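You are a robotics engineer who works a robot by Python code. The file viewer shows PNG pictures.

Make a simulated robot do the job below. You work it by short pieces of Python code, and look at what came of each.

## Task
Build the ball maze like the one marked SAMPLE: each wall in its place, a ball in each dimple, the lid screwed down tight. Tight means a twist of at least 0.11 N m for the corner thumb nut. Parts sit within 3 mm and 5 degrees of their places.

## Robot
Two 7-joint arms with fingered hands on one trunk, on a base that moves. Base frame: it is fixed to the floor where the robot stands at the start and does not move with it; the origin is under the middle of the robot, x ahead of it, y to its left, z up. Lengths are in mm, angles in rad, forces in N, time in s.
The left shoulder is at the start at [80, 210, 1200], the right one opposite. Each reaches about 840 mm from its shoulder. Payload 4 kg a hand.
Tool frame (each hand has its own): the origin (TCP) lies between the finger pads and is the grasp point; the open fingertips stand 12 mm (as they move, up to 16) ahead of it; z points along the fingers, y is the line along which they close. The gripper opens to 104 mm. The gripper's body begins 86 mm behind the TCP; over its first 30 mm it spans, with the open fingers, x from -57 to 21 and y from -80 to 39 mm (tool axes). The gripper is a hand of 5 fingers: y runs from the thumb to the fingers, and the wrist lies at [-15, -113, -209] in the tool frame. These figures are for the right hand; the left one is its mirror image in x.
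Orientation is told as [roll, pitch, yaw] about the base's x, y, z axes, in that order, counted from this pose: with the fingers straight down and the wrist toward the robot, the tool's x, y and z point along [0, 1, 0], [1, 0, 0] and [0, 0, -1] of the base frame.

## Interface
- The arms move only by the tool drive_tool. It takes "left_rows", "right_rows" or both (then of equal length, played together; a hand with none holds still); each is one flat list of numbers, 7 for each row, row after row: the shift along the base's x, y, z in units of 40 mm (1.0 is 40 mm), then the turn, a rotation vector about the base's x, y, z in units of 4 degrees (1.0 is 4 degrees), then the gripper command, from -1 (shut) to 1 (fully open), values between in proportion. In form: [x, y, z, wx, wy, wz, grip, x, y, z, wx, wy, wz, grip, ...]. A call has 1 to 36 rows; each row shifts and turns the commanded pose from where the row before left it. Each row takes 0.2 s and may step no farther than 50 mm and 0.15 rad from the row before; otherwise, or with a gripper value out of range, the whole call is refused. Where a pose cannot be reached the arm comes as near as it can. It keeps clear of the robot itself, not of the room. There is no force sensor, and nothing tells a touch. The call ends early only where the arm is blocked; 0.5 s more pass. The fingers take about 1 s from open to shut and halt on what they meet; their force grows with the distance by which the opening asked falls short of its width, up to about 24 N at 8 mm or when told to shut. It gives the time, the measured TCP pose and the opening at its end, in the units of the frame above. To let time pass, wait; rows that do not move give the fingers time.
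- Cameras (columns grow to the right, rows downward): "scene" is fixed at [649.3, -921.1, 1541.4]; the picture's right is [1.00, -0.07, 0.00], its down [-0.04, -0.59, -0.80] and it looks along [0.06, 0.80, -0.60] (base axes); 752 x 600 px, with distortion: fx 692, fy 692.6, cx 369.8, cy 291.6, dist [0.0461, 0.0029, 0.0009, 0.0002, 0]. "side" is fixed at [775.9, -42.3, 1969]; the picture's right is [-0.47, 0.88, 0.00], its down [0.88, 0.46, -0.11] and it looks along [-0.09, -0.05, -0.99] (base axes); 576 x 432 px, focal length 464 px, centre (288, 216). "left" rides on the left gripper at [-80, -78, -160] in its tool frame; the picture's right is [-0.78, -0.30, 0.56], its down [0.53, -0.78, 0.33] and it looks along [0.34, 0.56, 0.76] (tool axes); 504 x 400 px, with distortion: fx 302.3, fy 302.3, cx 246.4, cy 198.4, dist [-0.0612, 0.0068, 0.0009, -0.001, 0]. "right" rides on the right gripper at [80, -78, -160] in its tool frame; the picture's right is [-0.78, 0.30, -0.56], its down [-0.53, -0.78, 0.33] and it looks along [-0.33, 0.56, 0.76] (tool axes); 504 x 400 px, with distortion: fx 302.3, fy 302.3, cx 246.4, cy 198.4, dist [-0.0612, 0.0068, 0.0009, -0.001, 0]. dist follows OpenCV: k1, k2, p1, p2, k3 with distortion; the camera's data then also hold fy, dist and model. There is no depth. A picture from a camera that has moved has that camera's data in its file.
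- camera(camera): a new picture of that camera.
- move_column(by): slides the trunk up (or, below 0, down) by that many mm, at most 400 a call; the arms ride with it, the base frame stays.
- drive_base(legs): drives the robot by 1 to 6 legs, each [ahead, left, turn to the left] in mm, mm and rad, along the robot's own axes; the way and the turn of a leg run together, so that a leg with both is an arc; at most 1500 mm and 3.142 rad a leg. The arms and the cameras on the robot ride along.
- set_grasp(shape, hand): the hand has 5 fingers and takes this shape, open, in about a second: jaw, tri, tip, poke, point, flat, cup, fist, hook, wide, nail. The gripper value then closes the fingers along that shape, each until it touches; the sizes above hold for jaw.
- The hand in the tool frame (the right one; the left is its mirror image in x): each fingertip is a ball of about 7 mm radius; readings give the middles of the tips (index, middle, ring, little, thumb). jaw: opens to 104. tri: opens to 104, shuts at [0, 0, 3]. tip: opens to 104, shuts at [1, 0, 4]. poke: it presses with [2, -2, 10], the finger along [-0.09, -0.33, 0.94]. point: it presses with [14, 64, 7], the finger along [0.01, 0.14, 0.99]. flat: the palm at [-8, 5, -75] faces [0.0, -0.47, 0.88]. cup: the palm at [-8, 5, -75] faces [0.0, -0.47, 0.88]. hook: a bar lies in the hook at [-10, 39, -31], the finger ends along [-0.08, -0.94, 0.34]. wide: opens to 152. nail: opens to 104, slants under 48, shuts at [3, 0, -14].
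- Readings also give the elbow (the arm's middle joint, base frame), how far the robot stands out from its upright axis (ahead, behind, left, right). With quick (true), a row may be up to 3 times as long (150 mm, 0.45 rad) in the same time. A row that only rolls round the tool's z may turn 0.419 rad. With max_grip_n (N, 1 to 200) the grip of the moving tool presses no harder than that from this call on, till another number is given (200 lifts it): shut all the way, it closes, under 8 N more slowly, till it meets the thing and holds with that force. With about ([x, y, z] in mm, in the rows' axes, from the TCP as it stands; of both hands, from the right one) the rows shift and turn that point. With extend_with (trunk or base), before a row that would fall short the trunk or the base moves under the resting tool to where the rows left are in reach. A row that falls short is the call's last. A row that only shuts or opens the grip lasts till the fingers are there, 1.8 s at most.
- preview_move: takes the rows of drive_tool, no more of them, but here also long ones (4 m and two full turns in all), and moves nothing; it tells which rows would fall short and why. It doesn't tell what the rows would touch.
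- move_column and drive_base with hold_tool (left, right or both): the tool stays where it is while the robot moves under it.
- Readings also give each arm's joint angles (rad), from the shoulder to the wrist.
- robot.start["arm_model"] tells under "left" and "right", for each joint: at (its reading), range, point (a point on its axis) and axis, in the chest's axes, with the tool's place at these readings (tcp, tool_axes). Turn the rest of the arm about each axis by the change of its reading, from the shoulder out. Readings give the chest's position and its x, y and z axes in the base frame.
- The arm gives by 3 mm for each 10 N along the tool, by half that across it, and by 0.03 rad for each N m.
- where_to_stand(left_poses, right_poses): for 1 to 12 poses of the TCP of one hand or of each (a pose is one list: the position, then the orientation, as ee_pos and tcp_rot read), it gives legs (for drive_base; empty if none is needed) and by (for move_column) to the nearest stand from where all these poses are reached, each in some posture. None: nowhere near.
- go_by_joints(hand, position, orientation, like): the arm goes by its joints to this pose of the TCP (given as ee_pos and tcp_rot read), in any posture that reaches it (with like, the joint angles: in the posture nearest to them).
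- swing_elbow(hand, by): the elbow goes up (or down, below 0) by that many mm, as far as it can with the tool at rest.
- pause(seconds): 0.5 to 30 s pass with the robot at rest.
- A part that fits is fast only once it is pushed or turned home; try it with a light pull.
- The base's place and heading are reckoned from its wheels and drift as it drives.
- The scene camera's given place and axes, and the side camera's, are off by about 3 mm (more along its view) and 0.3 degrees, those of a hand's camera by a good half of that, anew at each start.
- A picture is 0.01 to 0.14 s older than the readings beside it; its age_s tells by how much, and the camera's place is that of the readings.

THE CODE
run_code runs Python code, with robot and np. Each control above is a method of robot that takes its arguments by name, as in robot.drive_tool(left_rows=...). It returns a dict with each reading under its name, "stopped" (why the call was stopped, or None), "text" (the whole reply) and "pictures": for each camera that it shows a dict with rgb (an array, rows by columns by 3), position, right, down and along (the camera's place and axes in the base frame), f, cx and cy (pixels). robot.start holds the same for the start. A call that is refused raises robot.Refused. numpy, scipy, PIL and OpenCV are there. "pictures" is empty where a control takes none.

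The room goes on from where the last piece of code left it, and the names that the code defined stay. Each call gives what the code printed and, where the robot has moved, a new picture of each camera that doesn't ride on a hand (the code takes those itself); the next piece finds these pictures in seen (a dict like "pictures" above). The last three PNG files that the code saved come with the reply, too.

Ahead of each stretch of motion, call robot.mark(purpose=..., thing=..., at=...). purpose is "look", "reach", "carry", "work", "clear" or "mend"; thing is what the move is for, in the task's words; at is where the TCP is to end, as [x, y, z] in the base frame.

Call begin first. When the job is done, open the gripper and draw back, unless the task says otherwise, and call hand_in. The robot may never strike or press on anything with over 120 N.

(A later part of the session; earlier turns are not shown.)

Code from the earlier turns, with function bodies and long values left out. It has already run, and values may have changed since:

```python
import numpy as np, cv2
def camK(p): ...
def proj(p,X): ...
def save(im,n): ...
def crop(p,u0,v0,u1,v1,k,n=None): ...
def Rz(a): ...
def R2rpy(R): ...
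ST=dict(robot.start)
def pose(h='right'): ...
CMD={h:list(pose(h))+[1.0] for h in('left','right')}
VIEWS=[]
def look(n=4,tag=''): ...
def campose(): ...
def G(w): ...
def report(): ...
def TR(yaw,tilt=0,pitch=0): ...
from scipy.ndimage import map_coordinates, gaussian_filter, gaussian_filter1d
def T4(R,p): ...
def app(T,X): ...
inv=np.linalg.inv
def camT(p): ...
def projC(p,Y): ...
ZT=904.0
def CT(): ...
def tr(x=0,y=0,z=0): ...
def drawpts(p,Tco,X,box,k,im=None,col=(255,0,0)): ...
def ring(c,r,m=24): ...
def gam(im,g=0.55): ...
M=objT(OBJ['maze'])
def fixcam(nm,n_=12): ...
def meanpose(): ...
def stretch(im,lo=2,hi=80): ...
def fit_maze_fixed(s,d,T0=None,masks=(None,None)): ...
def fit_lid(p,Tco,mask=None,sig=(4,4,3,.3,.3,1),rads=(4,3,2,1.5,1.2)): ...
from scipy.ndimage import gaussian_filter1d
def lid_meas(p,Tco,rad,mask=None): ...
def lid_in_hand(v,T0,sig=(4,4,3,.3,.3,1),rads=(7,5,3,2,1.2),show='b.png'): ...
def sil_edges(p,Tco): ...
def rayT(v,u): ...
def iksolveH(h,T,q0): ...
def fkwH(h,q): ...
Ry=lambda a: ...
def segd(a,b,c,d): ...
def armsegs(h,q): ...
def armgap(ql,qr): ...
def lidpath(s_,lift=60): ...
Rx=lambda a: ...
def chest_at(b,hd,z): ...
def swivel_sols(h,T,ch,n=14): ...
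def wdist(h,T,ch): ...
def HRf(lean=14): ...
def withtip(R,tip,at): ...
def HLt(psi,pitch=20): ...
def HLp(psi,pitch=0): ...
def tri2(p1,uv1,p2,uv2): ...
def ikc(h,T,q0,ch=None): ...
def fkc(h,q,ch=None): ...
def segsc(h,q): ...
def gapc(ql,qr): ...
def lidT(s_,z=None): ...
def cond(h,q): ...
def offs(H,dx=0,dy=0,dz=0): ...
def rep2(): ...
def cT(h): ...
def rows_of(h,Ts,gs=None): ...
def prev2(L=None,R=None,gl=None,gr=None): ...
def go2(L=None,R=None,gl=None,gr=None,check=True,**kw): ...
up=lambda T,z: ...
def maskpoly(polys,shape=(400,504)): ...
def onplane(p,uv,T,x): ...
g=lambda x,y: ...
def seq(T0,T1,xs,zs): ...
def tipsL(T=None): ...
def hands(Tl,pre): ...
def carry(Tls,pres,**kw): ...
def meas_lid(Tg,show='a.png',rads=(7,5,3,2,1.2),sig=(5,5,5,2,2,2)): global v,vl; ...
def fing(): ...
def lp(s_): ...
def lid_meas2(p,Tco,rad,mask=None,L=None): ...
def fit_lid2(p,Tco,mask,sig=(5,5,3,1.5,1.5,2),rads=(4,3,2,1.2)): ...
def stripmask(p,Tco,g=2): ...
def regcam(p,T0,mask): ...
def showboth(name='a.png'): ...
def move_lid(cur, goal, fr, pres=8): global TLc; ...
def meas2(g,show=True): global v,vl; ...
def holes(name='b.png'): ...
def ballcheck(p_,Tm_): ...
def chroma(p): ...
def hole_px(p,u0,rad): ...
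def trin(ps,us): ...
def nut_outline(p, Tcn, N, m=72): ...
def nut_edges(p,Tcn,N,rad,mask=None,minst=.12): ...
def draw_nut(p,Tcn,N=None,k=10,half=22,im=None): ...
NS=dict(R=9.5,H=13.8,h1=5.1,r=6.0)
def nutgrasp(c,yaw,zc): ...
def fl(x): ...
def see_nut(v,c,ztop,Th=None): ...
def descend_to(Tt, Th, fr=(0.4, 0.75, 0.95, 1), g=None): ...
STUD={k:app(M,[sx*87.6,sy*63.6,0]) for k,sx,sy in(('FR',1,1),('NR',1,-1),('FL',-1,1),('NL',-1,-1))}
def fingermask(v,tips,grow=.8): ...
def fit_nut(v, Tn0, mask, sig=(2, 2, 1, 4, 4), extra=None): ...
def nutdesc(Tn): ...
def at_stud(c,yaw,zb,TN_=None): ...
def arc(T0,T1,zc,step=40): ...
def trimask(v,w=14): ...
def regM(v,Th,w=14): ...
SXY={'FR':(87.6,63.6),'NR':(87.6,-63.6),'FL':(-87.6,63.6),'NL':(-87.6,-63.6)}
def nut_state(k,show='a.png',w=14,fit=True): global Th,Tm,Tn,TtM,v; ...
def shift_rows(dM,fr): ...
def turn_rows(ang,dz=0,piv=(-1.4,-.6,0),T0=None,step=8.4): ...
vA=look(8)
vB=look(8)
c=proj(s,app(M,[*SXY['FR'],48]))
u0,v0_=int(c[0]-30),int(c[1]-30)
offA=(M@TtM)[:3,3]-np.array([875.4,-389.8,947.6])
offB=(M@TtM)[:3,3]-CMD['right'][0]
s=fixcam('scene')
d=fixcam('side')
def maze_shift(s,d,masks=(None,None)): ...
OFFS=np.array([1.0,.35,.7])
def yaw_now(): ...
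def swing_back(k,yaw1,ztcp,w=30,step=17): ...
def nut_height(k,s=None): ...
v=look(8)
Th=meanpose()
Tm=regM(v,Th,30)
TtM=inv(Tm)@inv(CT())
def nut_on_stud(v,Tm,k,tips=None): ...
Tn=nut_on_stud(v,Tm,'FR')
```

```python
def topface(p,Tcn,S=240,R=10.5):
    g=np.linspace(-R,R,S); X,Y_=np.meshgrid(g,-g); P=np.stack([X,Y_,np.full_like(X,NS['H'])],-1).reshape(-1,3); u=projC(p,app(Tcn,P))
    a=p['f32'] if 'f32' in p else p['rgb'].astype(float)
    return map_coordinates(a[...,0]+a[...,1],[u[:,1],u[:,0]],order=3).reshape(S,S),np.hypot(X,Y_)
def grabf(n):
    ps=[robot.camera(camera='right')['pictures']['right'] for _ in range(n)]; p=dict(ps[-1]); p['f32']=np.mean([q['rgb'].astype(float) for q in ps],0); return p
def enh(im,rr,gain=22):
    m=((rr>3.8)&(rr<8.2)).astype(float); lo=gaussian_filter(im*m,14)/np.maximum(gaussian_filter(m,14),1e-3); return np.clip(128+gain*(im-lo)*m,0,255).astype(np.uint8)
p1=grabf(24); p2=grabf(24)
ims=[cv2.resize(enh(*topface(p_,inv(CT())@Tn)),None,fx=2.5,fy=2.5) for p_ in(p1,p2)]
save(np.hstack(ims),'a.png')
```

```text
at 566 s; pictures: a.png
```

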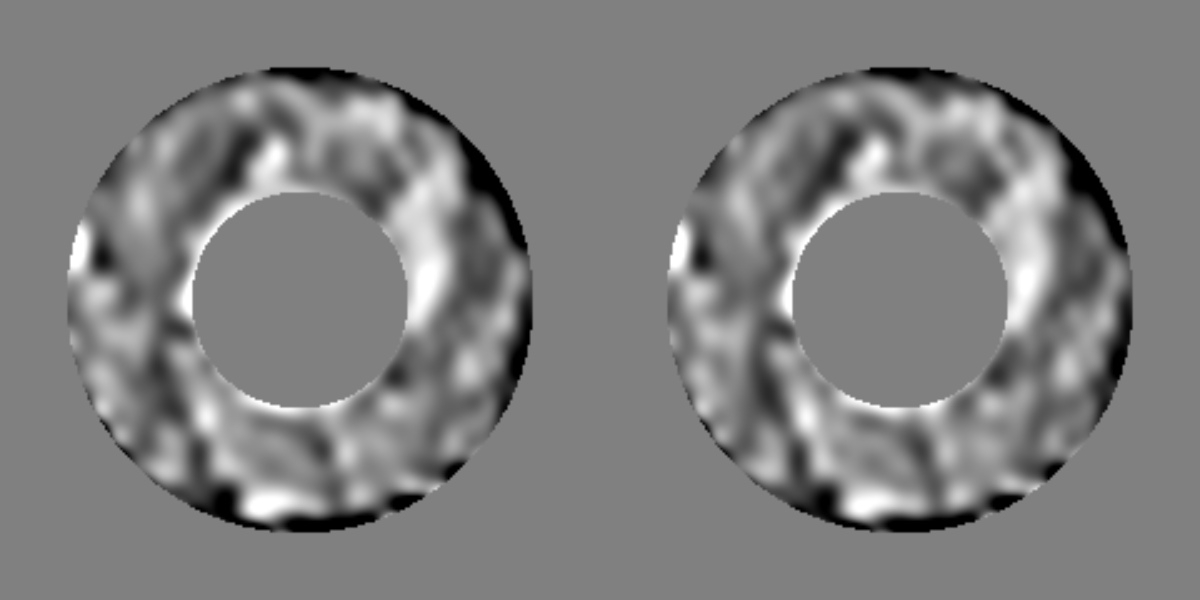

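```python
def tq():
    p,R=pose(); pc,Rc=campose(); y=(np.degrees(R2rpy(R))[2]+np.degrees(R2rpy(Rc))[2])/2
    print('t',ST['time'],'yaw cmd',round(yaw_now(),1),'lag',round(y-yaw_now(),2),'tcp-cmd',((p+pc)/2-CMD['right'][0]).round(1),'w',ST['right_grip_width'],[ST['right_fingertips'][i] for i in(0,1,4)])
T=cT('right'); T[:3,3]+=M[:3,:3]@np.array([.6,-.4,-.9])
go2(None,[T],None,[G(24)],check=False); go2(None,[T],None,[-1],check=False,max_grip_n=24); tq()
vs=[look(4)]
for ang in(-80,-80):
    go2(None,turn_rows(ang,-.25,piv=(-.5,0,0))); tq(); vs.append(look(4))
save(gam(np.hstack([crop(q,215,225,275,285,10) for q in vs])),'a.png')
s=fixcam('scene'); d=fixcam('side'); _=maze_shift(s,d)
```

```text
t 569.3 yaw cmd 60.0 lag 0.08 tcp-cmd [ 0.4 -1.1  0.6] w 13.2 [[8.6, 12.0, 4.1], [-8.9, 12.3, 3.4], [0.4, -14.9, 1.2]]
t 572.9 yaw cmd -20.0 lag 0.02 tcp-cmd [-0.7 -1.7  0.6] w 10.1 [[10.1, 12.5, 4.1], [-8.3, 9.7, 3.2], [1.2, -14.0, 1.2]]
t 576.3 yaw cmd -100.0 lag -0.04 tcp-cmd [-0.1  0.7  0.7] w 10.2 [[10.1, 12.5, 4.1], [-8.7, 9.6, 2.7], [-0.8, -13.1, 2.5]]
maze shift [ 1.08  0.69 -0.1 ] [0.08 0.08 0.07] 0.22
at 582 s; pictures: scene, side, a.png
```

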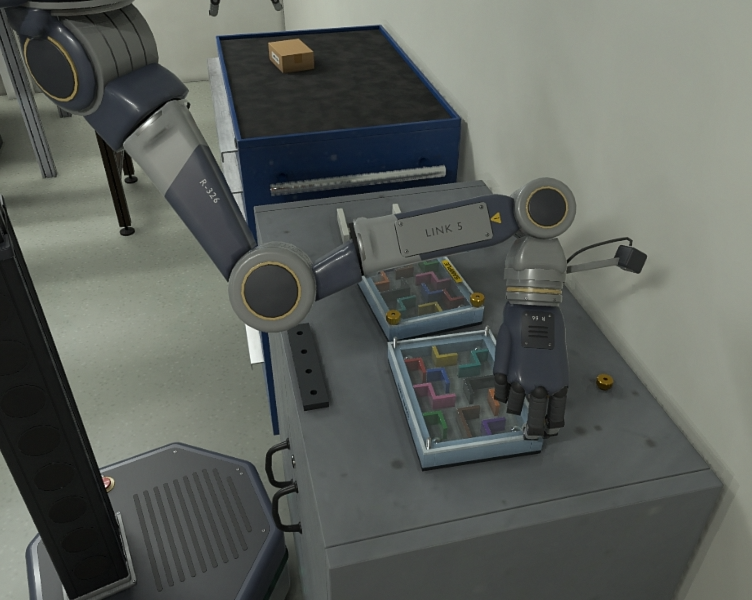

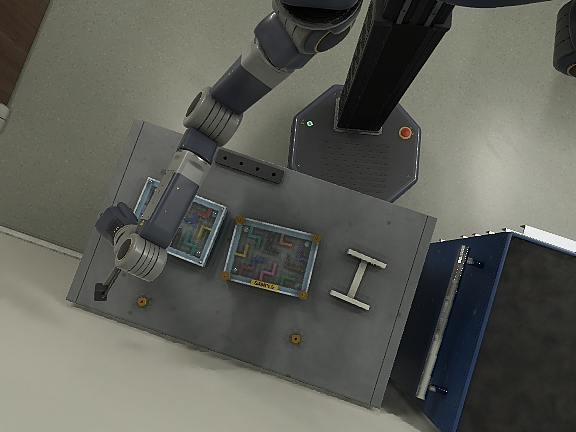

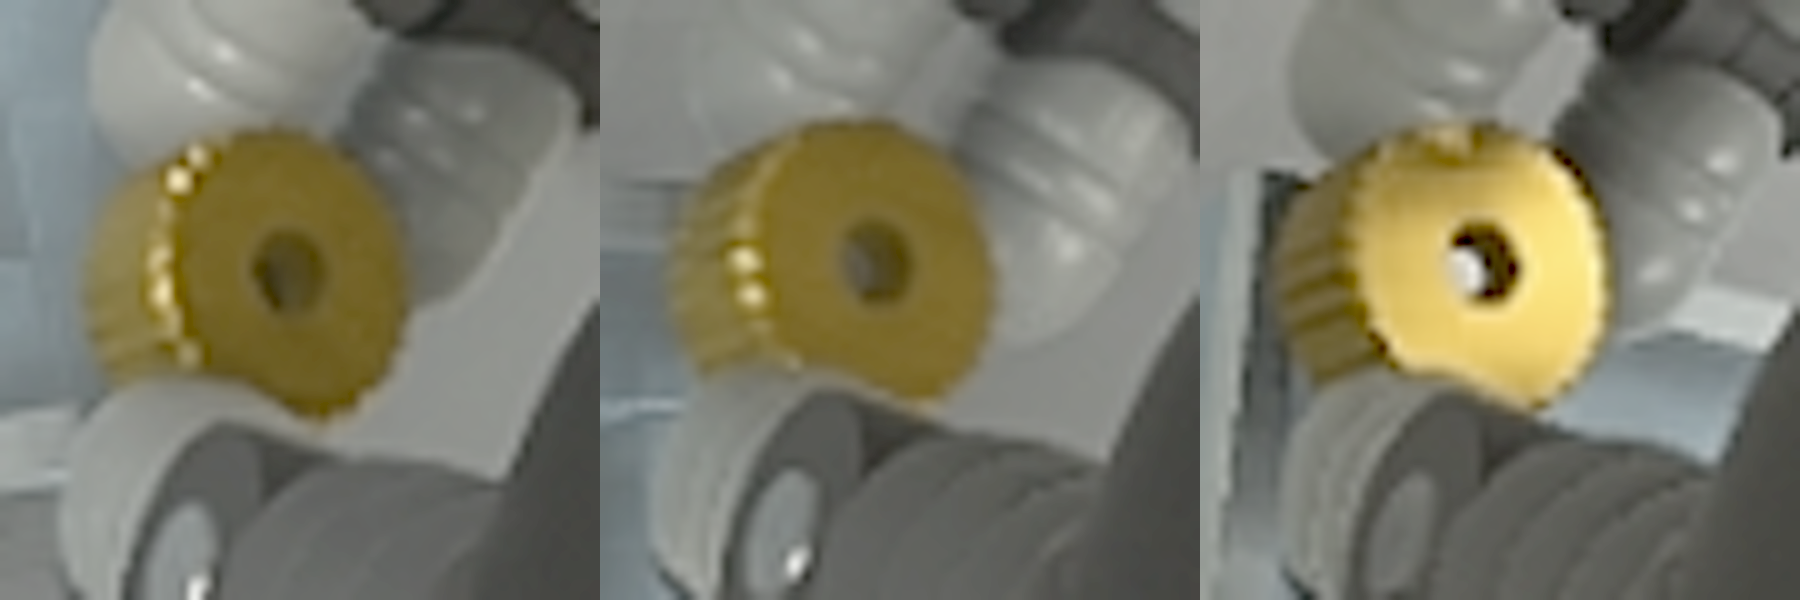

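```python
def height_now(k,w=14):
    global v,Th,Tm,TtM,Tn
    v=look(6); Th=meanpose(); Tm=regM(v,Th,w); TtM=inv(Tm)@inv(CT()); print('tcp rel stud',(TtM[:3,3]-[*SXY[k],0]).round(2)); Tn=nut_on_stud(v,Tm,k)
height_now('FR')
print('earlier at -100:'); Tm_=regM(vB,T4(vB['R'],vB['tcp'])); nut_on_stud(vB,Tm_,'FR')
save(np.hstack([crop(q,225,235,265,275,20) for q in (vB,v)]),'a.png')
```

```text
reg [np.float64(5.04), np.float64(5.04), np.float64(5.04), np.float64(5.04), np.float64(5.04), np.float64(3.73)] [ 0.01  1.79 -0.01 -0.12 -0.01 -0.13]
tcp rel stud [ 0.45 -2.24 46.88]
nut bottom z 35.41 xy [ 0.58 -0.28] 37 0.34
earlier at -100:
 reg [np.float64(5.57), np.float64(5.57), np.float64(5.57), np.float64(5.57), np.float64(5.57), np.float64(5.57)] [ 0.    1.15  0.01 -0.04 -0.03 -0.11]
nut bottom z 35.73 xy [0.02 0.04] 30 0.26
at 585 s; pictures: a.png
```

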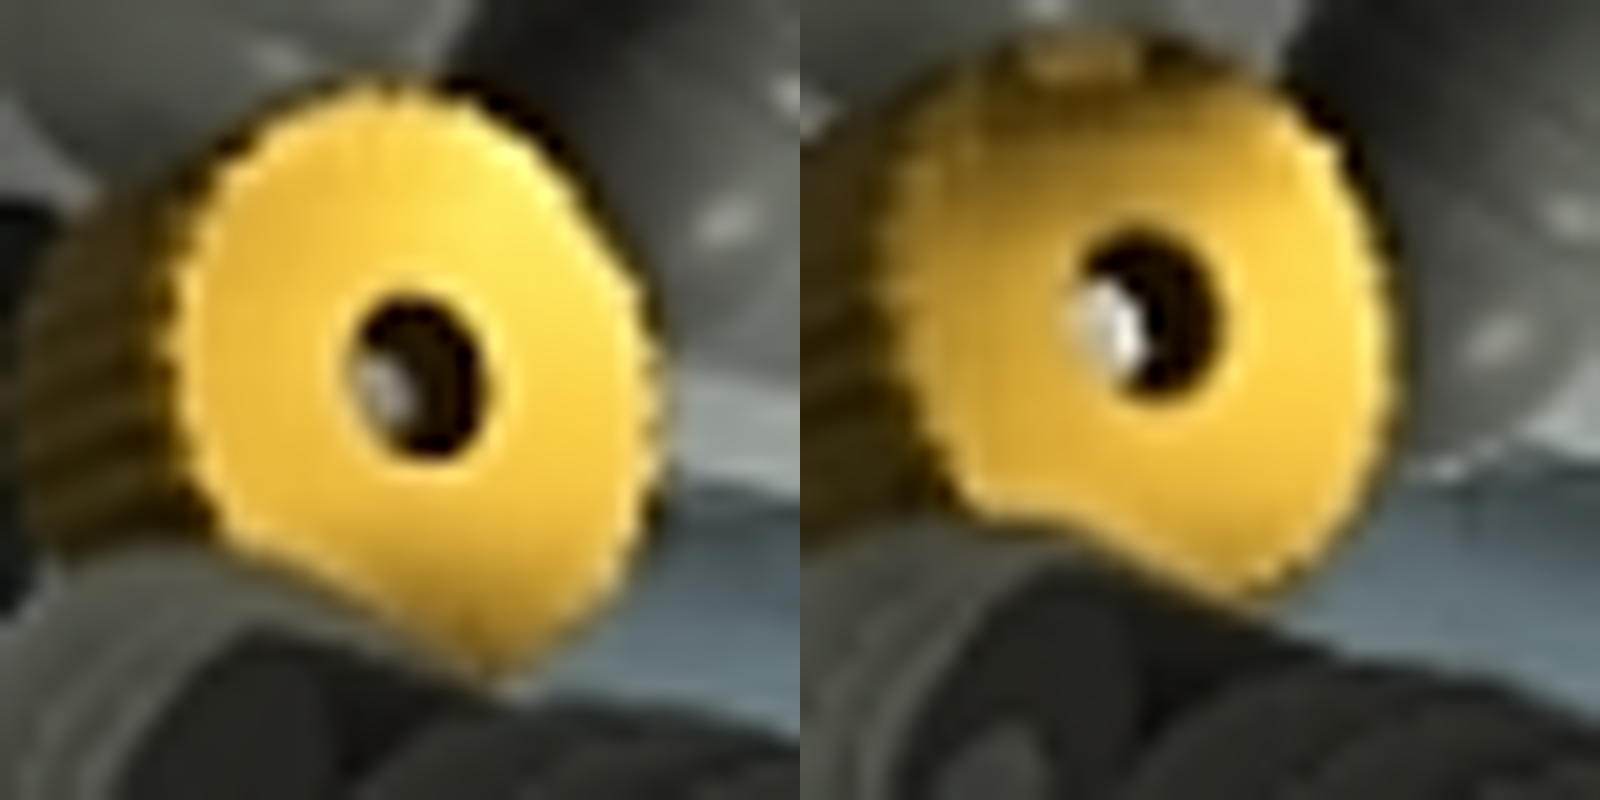

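```python
def update_M(verbose=True):
    global M,STUD,s,d
    s=fixcam('scene',8); d=fixcam('side',8); T,x=fit_maze_fixed(s,d)
    M=T@inv(T4(Rz(MB[2]),[MB[0],MB[1],0])); STUD={k:app(M,[*SXY[k],0]) for k in SXY}
MB=np.array([.3,-.1,-.15]); M_before_nuts=M.copy()
update_M()
def pivot(ztop):
    # nut axis in the tool frame, from its hole; ztop: nut top above the table
    v=look(4); Th=meanpose(); P,uh,_=see_nut(v,app(Th,[0,0,0]),ZT+ztop,Th); pv=app(inv(Th),P); print('pivot',pv.round(2)); return pv,v
def stroke(k,ztop,yaw0,ang,ztcp=47.6,F=24,split=1):
    swing_back(k,yaw0,ztcp)
    go2(None,[cT('right')],None,[-1],check=False,max_grip_n=F); tq()
    pv,v0=pivot(ztop); vs=[v0]
    for i in range(split):
        go2(None,turn_rows(ang/split,-.4/split,piv=(pv[0],pv[1],0))); tq(); vs.append(look(4))
    return vs
vs=stroke('FR',49.1,60,-160)
height_now('FR'); update_M()
save(np.hstack([gam(crop(vs[0],222,232,268,278,18)),crop(vs[-1],222,232,268,278,18)]),'a.png')
```

```text
maze shift [1.47 1.1  0.  ] [0.08 0.07 0.07] 0.2
t 596.1 yaw cmd 60.0 lag 0.01 tcp-cmd [ 1.4 -0.4  1.8] w 13.6 [[8.7, 11.2, 4.2], [-9.0, 11.2, 4.1], [-0.1, -15.3, 2.4]]
pivot [-0.38 -0.79  0.08]
t 601.7 yaw cmd -100.0 lag -0.34 tcp-cmd [-0.5  0.5  2.6] w 9.4 [[9.9, 10.3, 4.0], [-9.7, 8.8, 2.6], [0.4, -15.8, 2.0]]
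 reg [np.float64(5.1), np.float64(5.1), np.float64(5.1), np.float64(5.1), np.float64(5.1), np.float64(5.1)] [ 0.01  1.43  0.72 -0.1  -0.06 -0.45]
tcp rel stud [ 1.41 -2.15 48.4 ]
nut bottom z 34.37 xy [-0.13 -0.  ] 35 0.44
maze shift [ 1.64  0.32 -0.33] [0.08 0.08 0.07] 0.23
at 607 s; pictures: scene, side, a.png
```

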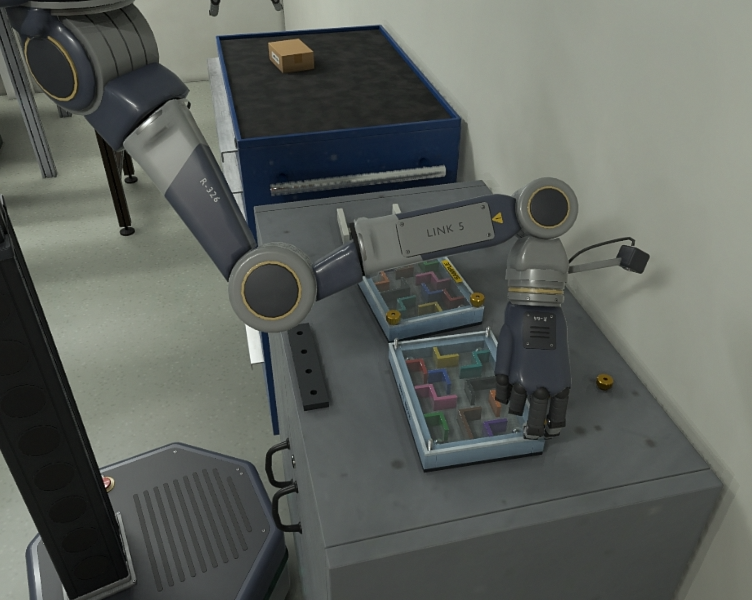

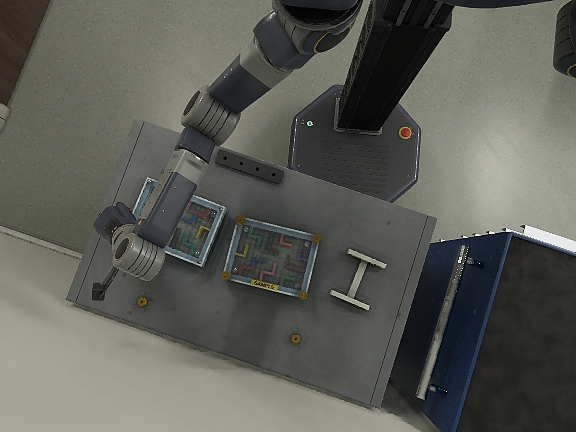

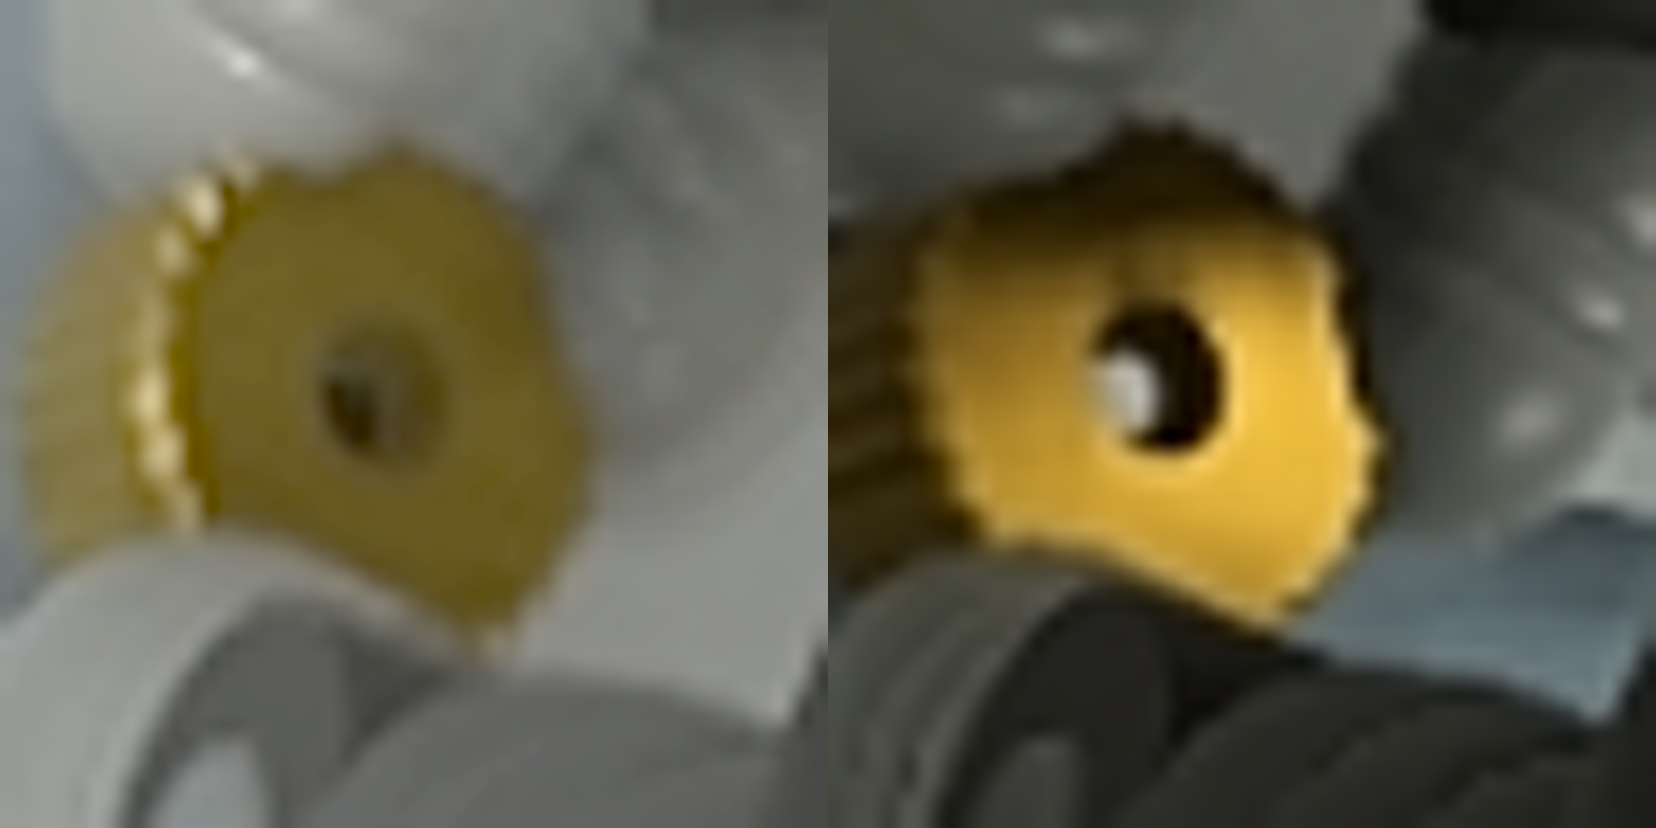

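```python
def hole_fit(p,u0=None):
    # centre of the hole's rim from the yellow-vs-not boundary
    a=p['rgb'].astype(float); yb=(a[...,0]+a[...,1])/2-a[...,2]
    if u0 is None:
        g=gaussian_filter(yb,1.5); ys,xs=np.mgrid[:400,:504]; inb=gaussian_filter((chroma(p)>.45).astype(float),5)>.7
        m=inb&(np.hypot(xs-243.5,ys-253)<8); j=np.argmin(np.where(m,g,1e9)); u0=np.array([xs.ravel()[j],ys.ravel()[j]],float)
    c=np.array(u0,float); Tc=inv(CT()); E=projC(p,app(Tc,ring([0,0,0],2.6,36))); E-=E.mean(0); L=np.linalg.norm(E,axis=1); nr=E/L[:,None]
    for rad in(2.5,1.5,1.2):
        s_=np.arange(-rad-1,rad+1.01,.1); Q=c+E[:,None]+s_[None,:,None]*nr[:,None]; pr=map_coordinates(yb,[Q[...,1],Q[...,0]],order=3); g=gaussian_filter1d(pr,3,axis=1,order=1); g[:,np.abs(s_)>rad]=0
        o=s_[g.argmax(1)]; w=np.sqrt(np.clip(g.max(1),0,None)); x=np.linalg.lstsq(np.c_[nr,np.ones(36)]*w[:,None],o*w,rcond=None)[0]; c=c+x[:2]
    return c
def nut_top_tool(p,ztool):
    uh=hole_fit(p); r_=CT()[:3,:3]@np.r_[cv2.undistortPoints(uh.reshape(1,1,2),*camK(p)).ravel(),1]; o=CT()[:3,3]; return o+r_*(ztool-o[2])/r_[2]
def unwrap(p,top,a0=-100,a1=20):
    A=np.arange(a0,a1,.25); Z=np.arange(1.2,8.3,.2); a_=np.radians(A)
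    P=np.stack([top[0]+9.4*np.cos(a_)[None]+0*Z[:,None],top[1]+9.4*np.sin(a_)[None]+0*Z[:,None],top[2]+Z[:,None]+0*a_[None]],-1); u=projC(p,app(inv(CT()),P.reshape(-1,3)))
    im=map_coordinates(p['rgb'].astype(float)[...,:2].sum(2),[u[:,1],u[:,0]],order=3).reshape(len(Z),len(A)); return A,im
def showun(items,name='a.png',a0=-80,a1=30):
    rows=[]
    for p_,zt in items:
        top=nut_top_tool(p_,zt); A,im=unwrap(p_,top,a0,a1); im=np.log(im+10); im=im-gaussian_filter1d(im,24,axis=1,mode='nearest'); print(top.round(2))
        r_=cv2.resize(np.clip(128+900*im,0,255).astype(np.uint8),None,fx=4,fy=4); r_[-6:]=0
        for a_ in range(a0,a1,10): r_[-12:,int((a_-a0)*16):int((a_-a0)*16)+2]=255
        rows.append(r_)
    save(np.vstack(rows),name)
showun([(vA,-1.5),(vB,-1.4),(VIEWS[-9],-2),(vs[0],0),(vs[-1],-.4),(v,-.4)]); print([(i,np.round(VIEWS[i]['tcp']).tolist(),round(np.degrees(R2rpy(VIEWS[i]['R']))[2])) for i in range(-12,0)])
```

```text
[-1.56 -0.82 -1.5 ]
[-1.35 -0.3  -1.4 ]
[-1.23 -0.44 -2.  ]
[-0.26 -0.51  0.  ]
[ 2.06 -1.22 -0.4 ]
[ 2.1  -0.58 -0.4 ]
[(-12, [875.0, -389.0, 949.0], 35), (-11, [875.0, -389.0, 949.0], 35), (-10, [879.0, -392.0, 949.0], -100), (-9, [879.0, -392.0, 949.0], -100), (-8, [876.0, -391.0, 950.0], 60), (-7, [876.0, -393.0, 949.0], 60), (-6, [875.0, -393.0, 947.0], -20), (-5, [876.0, -392.0, 947.0], -100), (-4, [876.0, -392.0, 947.0], -100), (-3, [879.0, -393.0, 950.0], 60), (-2, [877.0, -393.0, 950.0], -100), (-1, [877.0, -393.0, 950.0], -100)]
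at 607 s; pictures: a.png
```

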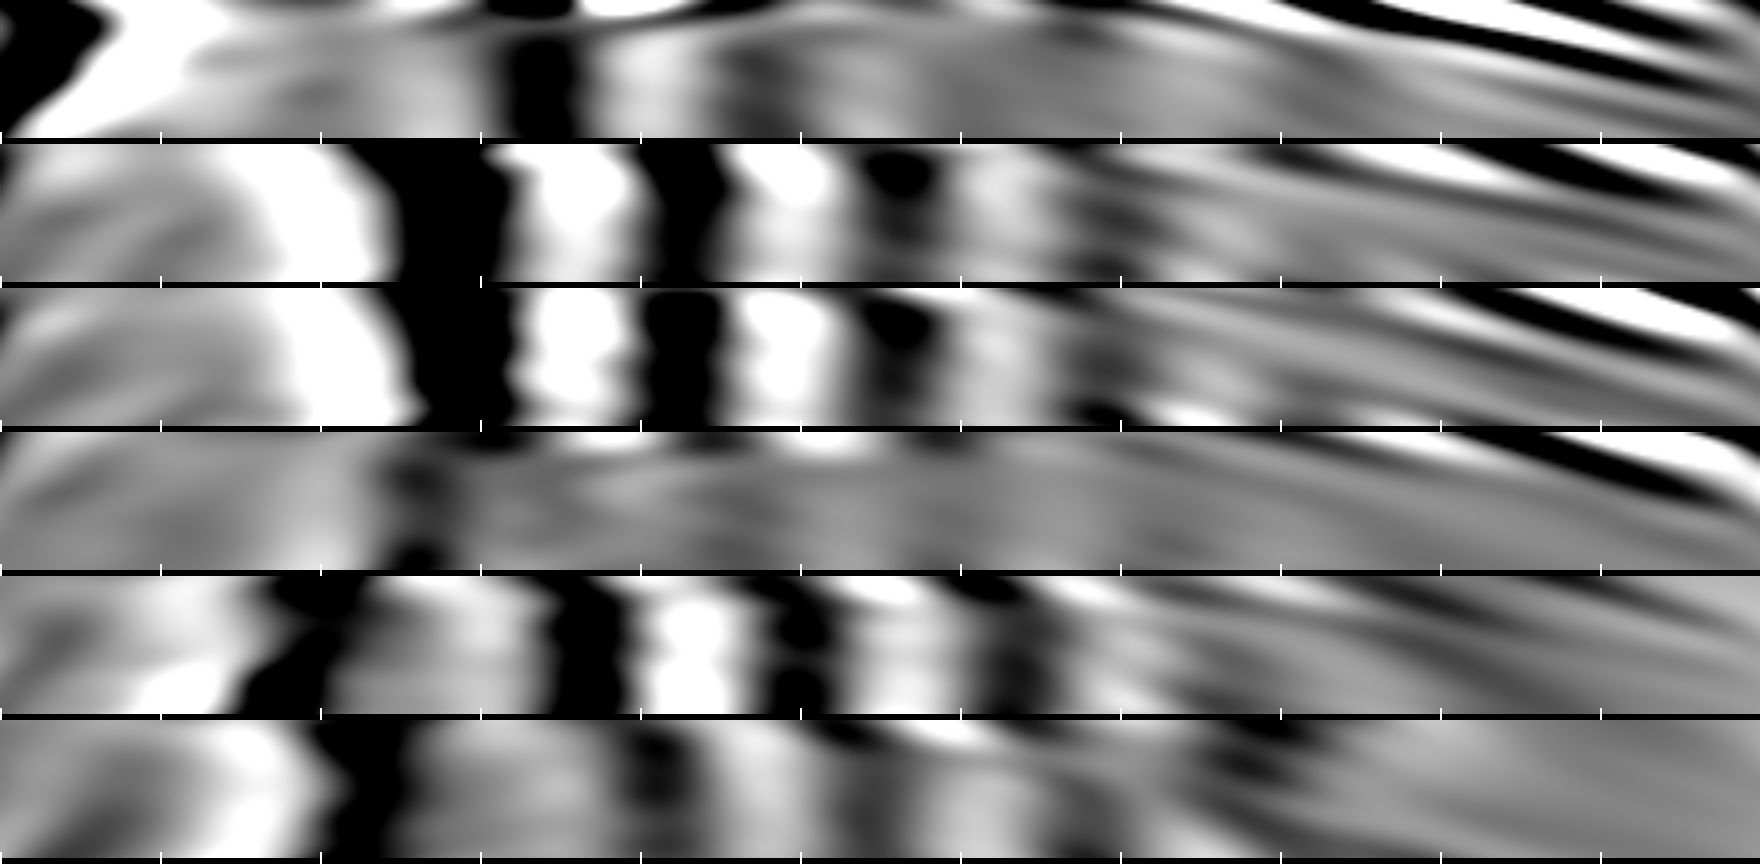

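```python
a1=look(3); a2=look(3)
pv=nut_top_tool(a2,-.4)
go2(None,turn_rows(-6,0,piv=(pv[0],pv[1],0),step=4)); tq(); a3=look(3); a4=look(3)
showun([(q,-.4) for q in(a1,a2,a3,a4)])
save(np.hstack([gam(crop(q,205,220,280,295,6)) for q in(a1,a2,a3,a4)]),'b.png')
```

```text
t 611.2 yaw cmd -106.0 lag 0.13 tcp-cmd [ 1.5 -0.4  2.3] w 8.7 [[9.7, 11.6, 4.4], [-10.3, 9.0, 4.0], [-0.7, -13.5, 2.4]]
[ 2.06 -0.62 -0.4 ]
[ 2.07 -0.6  -0.4 ]
[ 1.39 -0.54 -0.4 ]
[ 1.39 -0.55 -0.4 ]
at 612 s; pictures: scene, side, a.png, b.png
```

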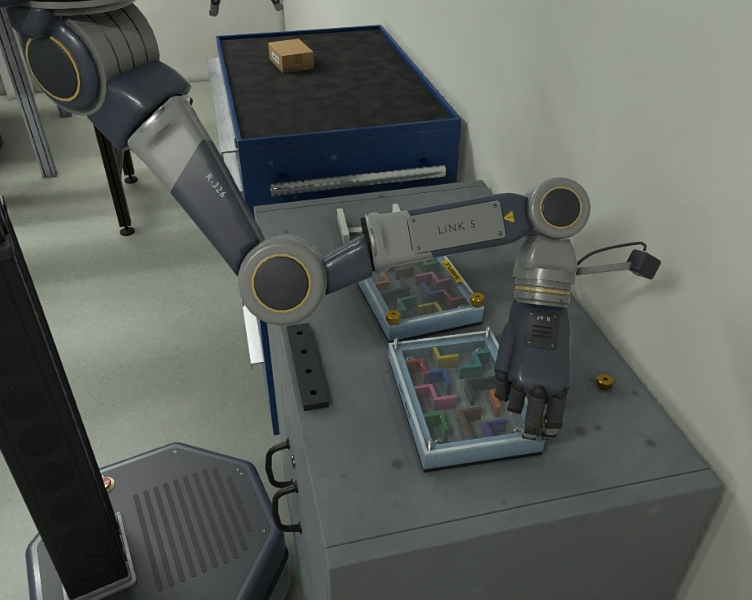

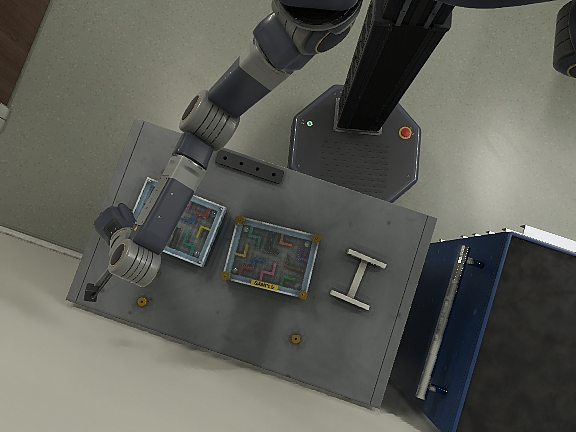

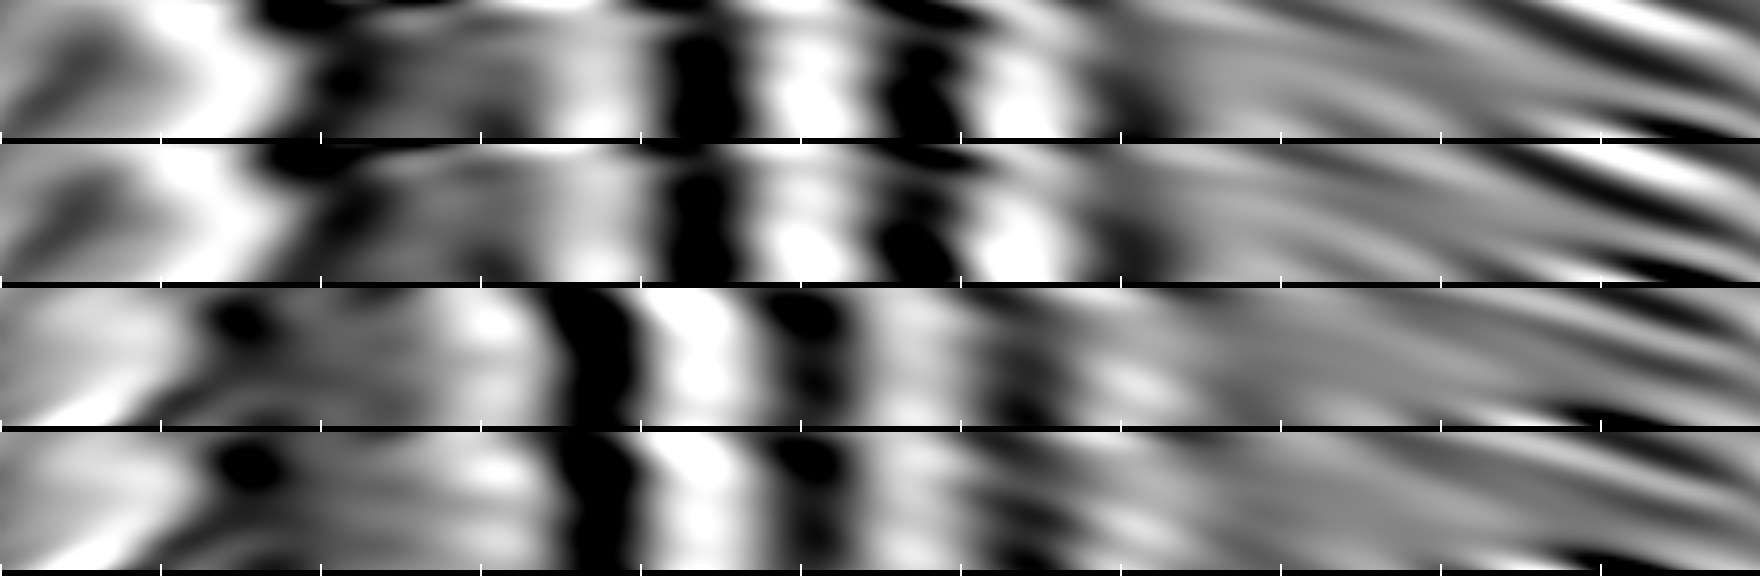

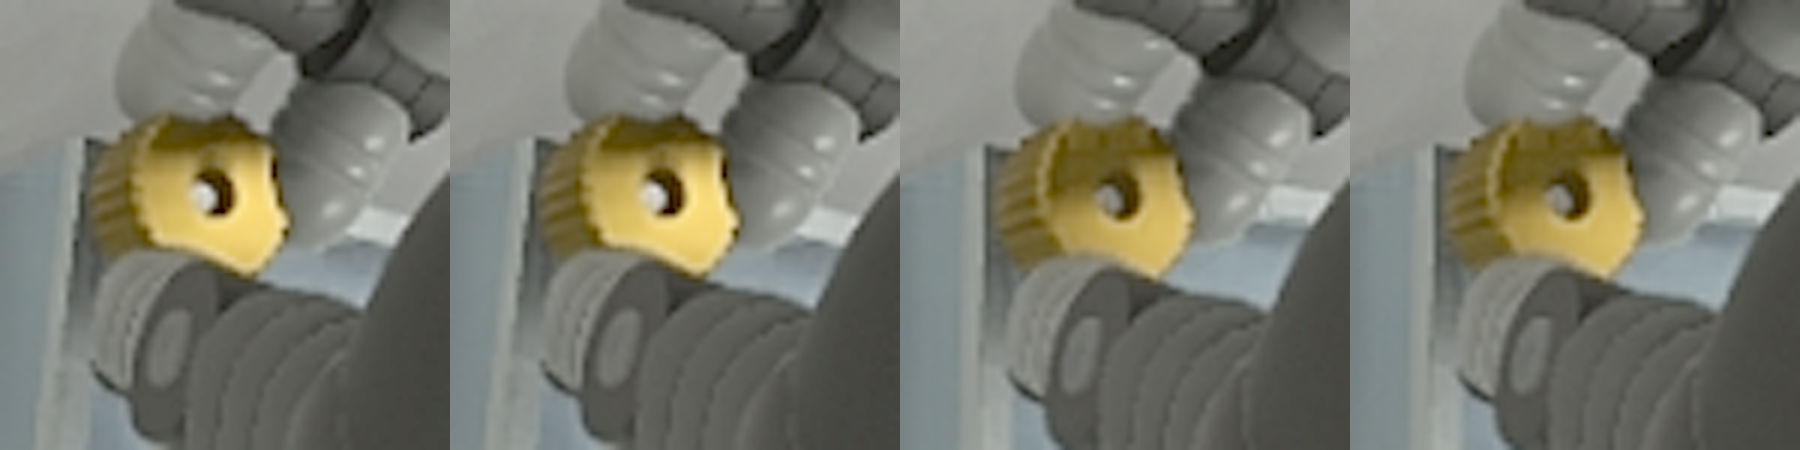

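```python
qs=[a4]
for ang in(-5,-5):
    pv=nut_top_tool(qs[-1],-.4); go2(None,turn_rows(ang,0,piv=(pv[0],pv[1],0),step=5)); tq(); qs.append(look(3))
qs.append(look(3))
showun([(q,-.4) for q in qs])
save(np.hstack([gam(crop(q,205,220,280,295,6)) for q in qs]),'b.png')
update_M()
```

```text
t 615.0 yaw cmd -111.0 lag -0.08 tcp-cmd [ 0.6 -0.4  2.9] w 8.8 [[9.7, 11.6, 4.4], [-10.3, 9.0, 4.0], [-0.3, -13.9, 1.3]]
t 616.5 yaw cmd -116.0 lag 0.05 tcp-cmd [0.8 0.1 2.2] w 9.1 [[9.7, 11.6, 4.4], [-10.3, 9.0, 4.0], [-0.3, -13.9, 1.3]]
[ 1.39 -0.55 -0.4 ]
[ 1.73 -0.67 -0.4 ]
[ 1.72 -0.59 -0.4 ]
[ 1.62 -0.48 -0.4 ]
maze shift [ 1.12  0.22 -0.06] [0.08 0.08 0.08] 0.23
at 621 s; pictures: scene, side, a.png, b.png
```

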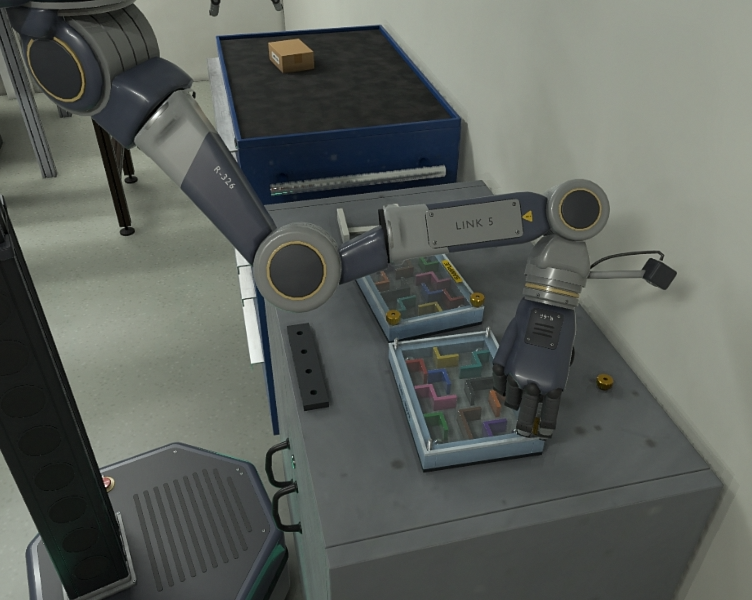

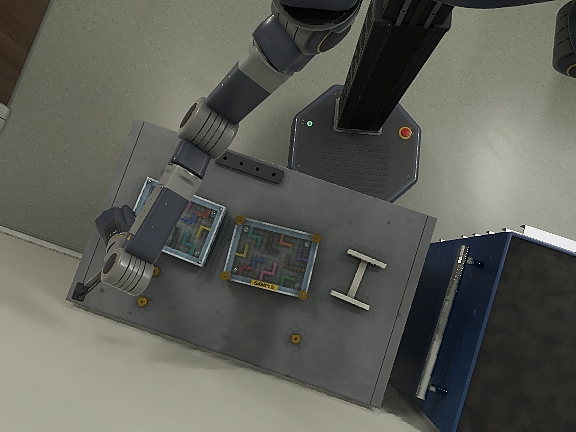

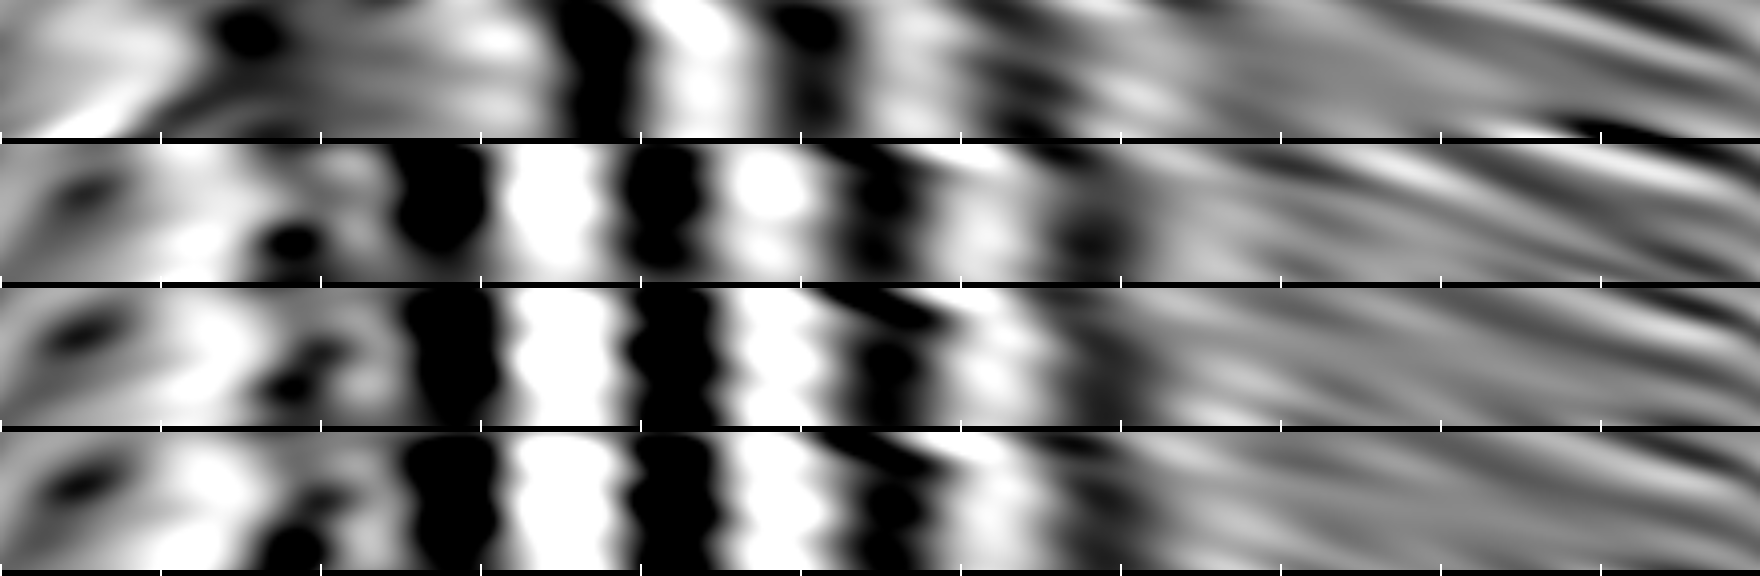

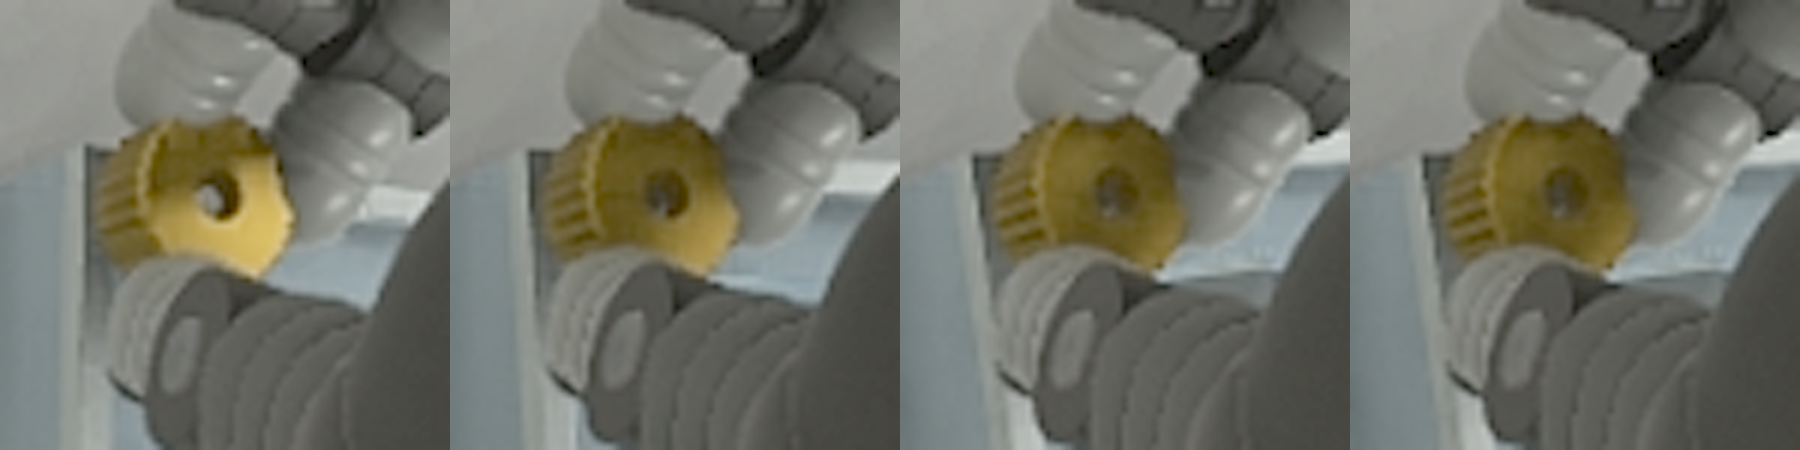

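```python
def roll_rows(y1,step,p=None):
    y0=yaw_now(); p=CMD['right'][0].copy() if p is None else p; N=int(np.ceil(abs(y1-y0)/step))+1; w=np.ones(N); w[0]=w[-1]=.5; fr=np.cumsum(w)/w.sum()
    return [T4(TR(y0+(y1-y0)*f),p) for f in fr]
def yaw_now(): 
    y=np.degrees(R2rpy(CMD['right'][1]))[2]; return y
def cycle(k,y0,y1,F=10,ztcp=47.7,w=30,corr=(0,0),step=12):
    c=STUD[k]; p=np.array([c[0]+corr[0],c[1]+corr[1],ZT+ztcp])-OFFS
    go2(None,[cT('right')],None,[G(w)],check=False)
    Ts=roll_rows(y0,20,p); Ts[0]=T4(TR(yaw_now()+6),p); go2(None,Ts)
    va=look(3)
    go2(None,[cT('right')],None,[-1],check=False,max_grip_n=F); tq(); vb=look(2)
    go2(None,roll_rows(y1,step)); tq(); vc=look(3)
    return va,vb,vc
def showcyc(vs,name='a.png'):
    save(np.hstack([gam(crop(q,220,229,268,277,12)) for q in vs]),name)
vs=cycle('FR',70,-100); showcyc(vs); height_now('FR'); update_M()
save(crop(v,225,235,265,275,20),'b.png')
```

```text
t 629.2 yaw cmd 70.0 lag -0.18 tcp-cmd [-0.9  0.2  2.4] w 10.4 [[9.0, 11.4, 5.1], [-9.1, 13.1, 4.6], [0.1, -15.2, 3.6]]
t 633.5 yaw cmd -100.0 lag -0.08 tcp-cmd [ 0.9 -0.4  2. ] w 10.2 [[8.9, 10.9, 3.6], [-8.6, 12.4, 3.4], [0.6, -14.6, 3.0]]
 reg [np.float64(5.35), np.float64(5.35), np.float64(5.35), np.float64(5.35), np.float64(5.35), np.float64(5.35)] [ 0.01  1.01 -0.04 -0.04 -0.04 -0.43]
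tcp rel stud [ 0.23 -0.51 48.96]
nut bottom z 34.34 xy [-0.12  0.04] 32 0.37
maze shift [ 0.37 -0.1  -0.1 ] [0.08 0.07 0.07] 0.21
at 639 s; pictures: scene, side, a.png, b.png
```

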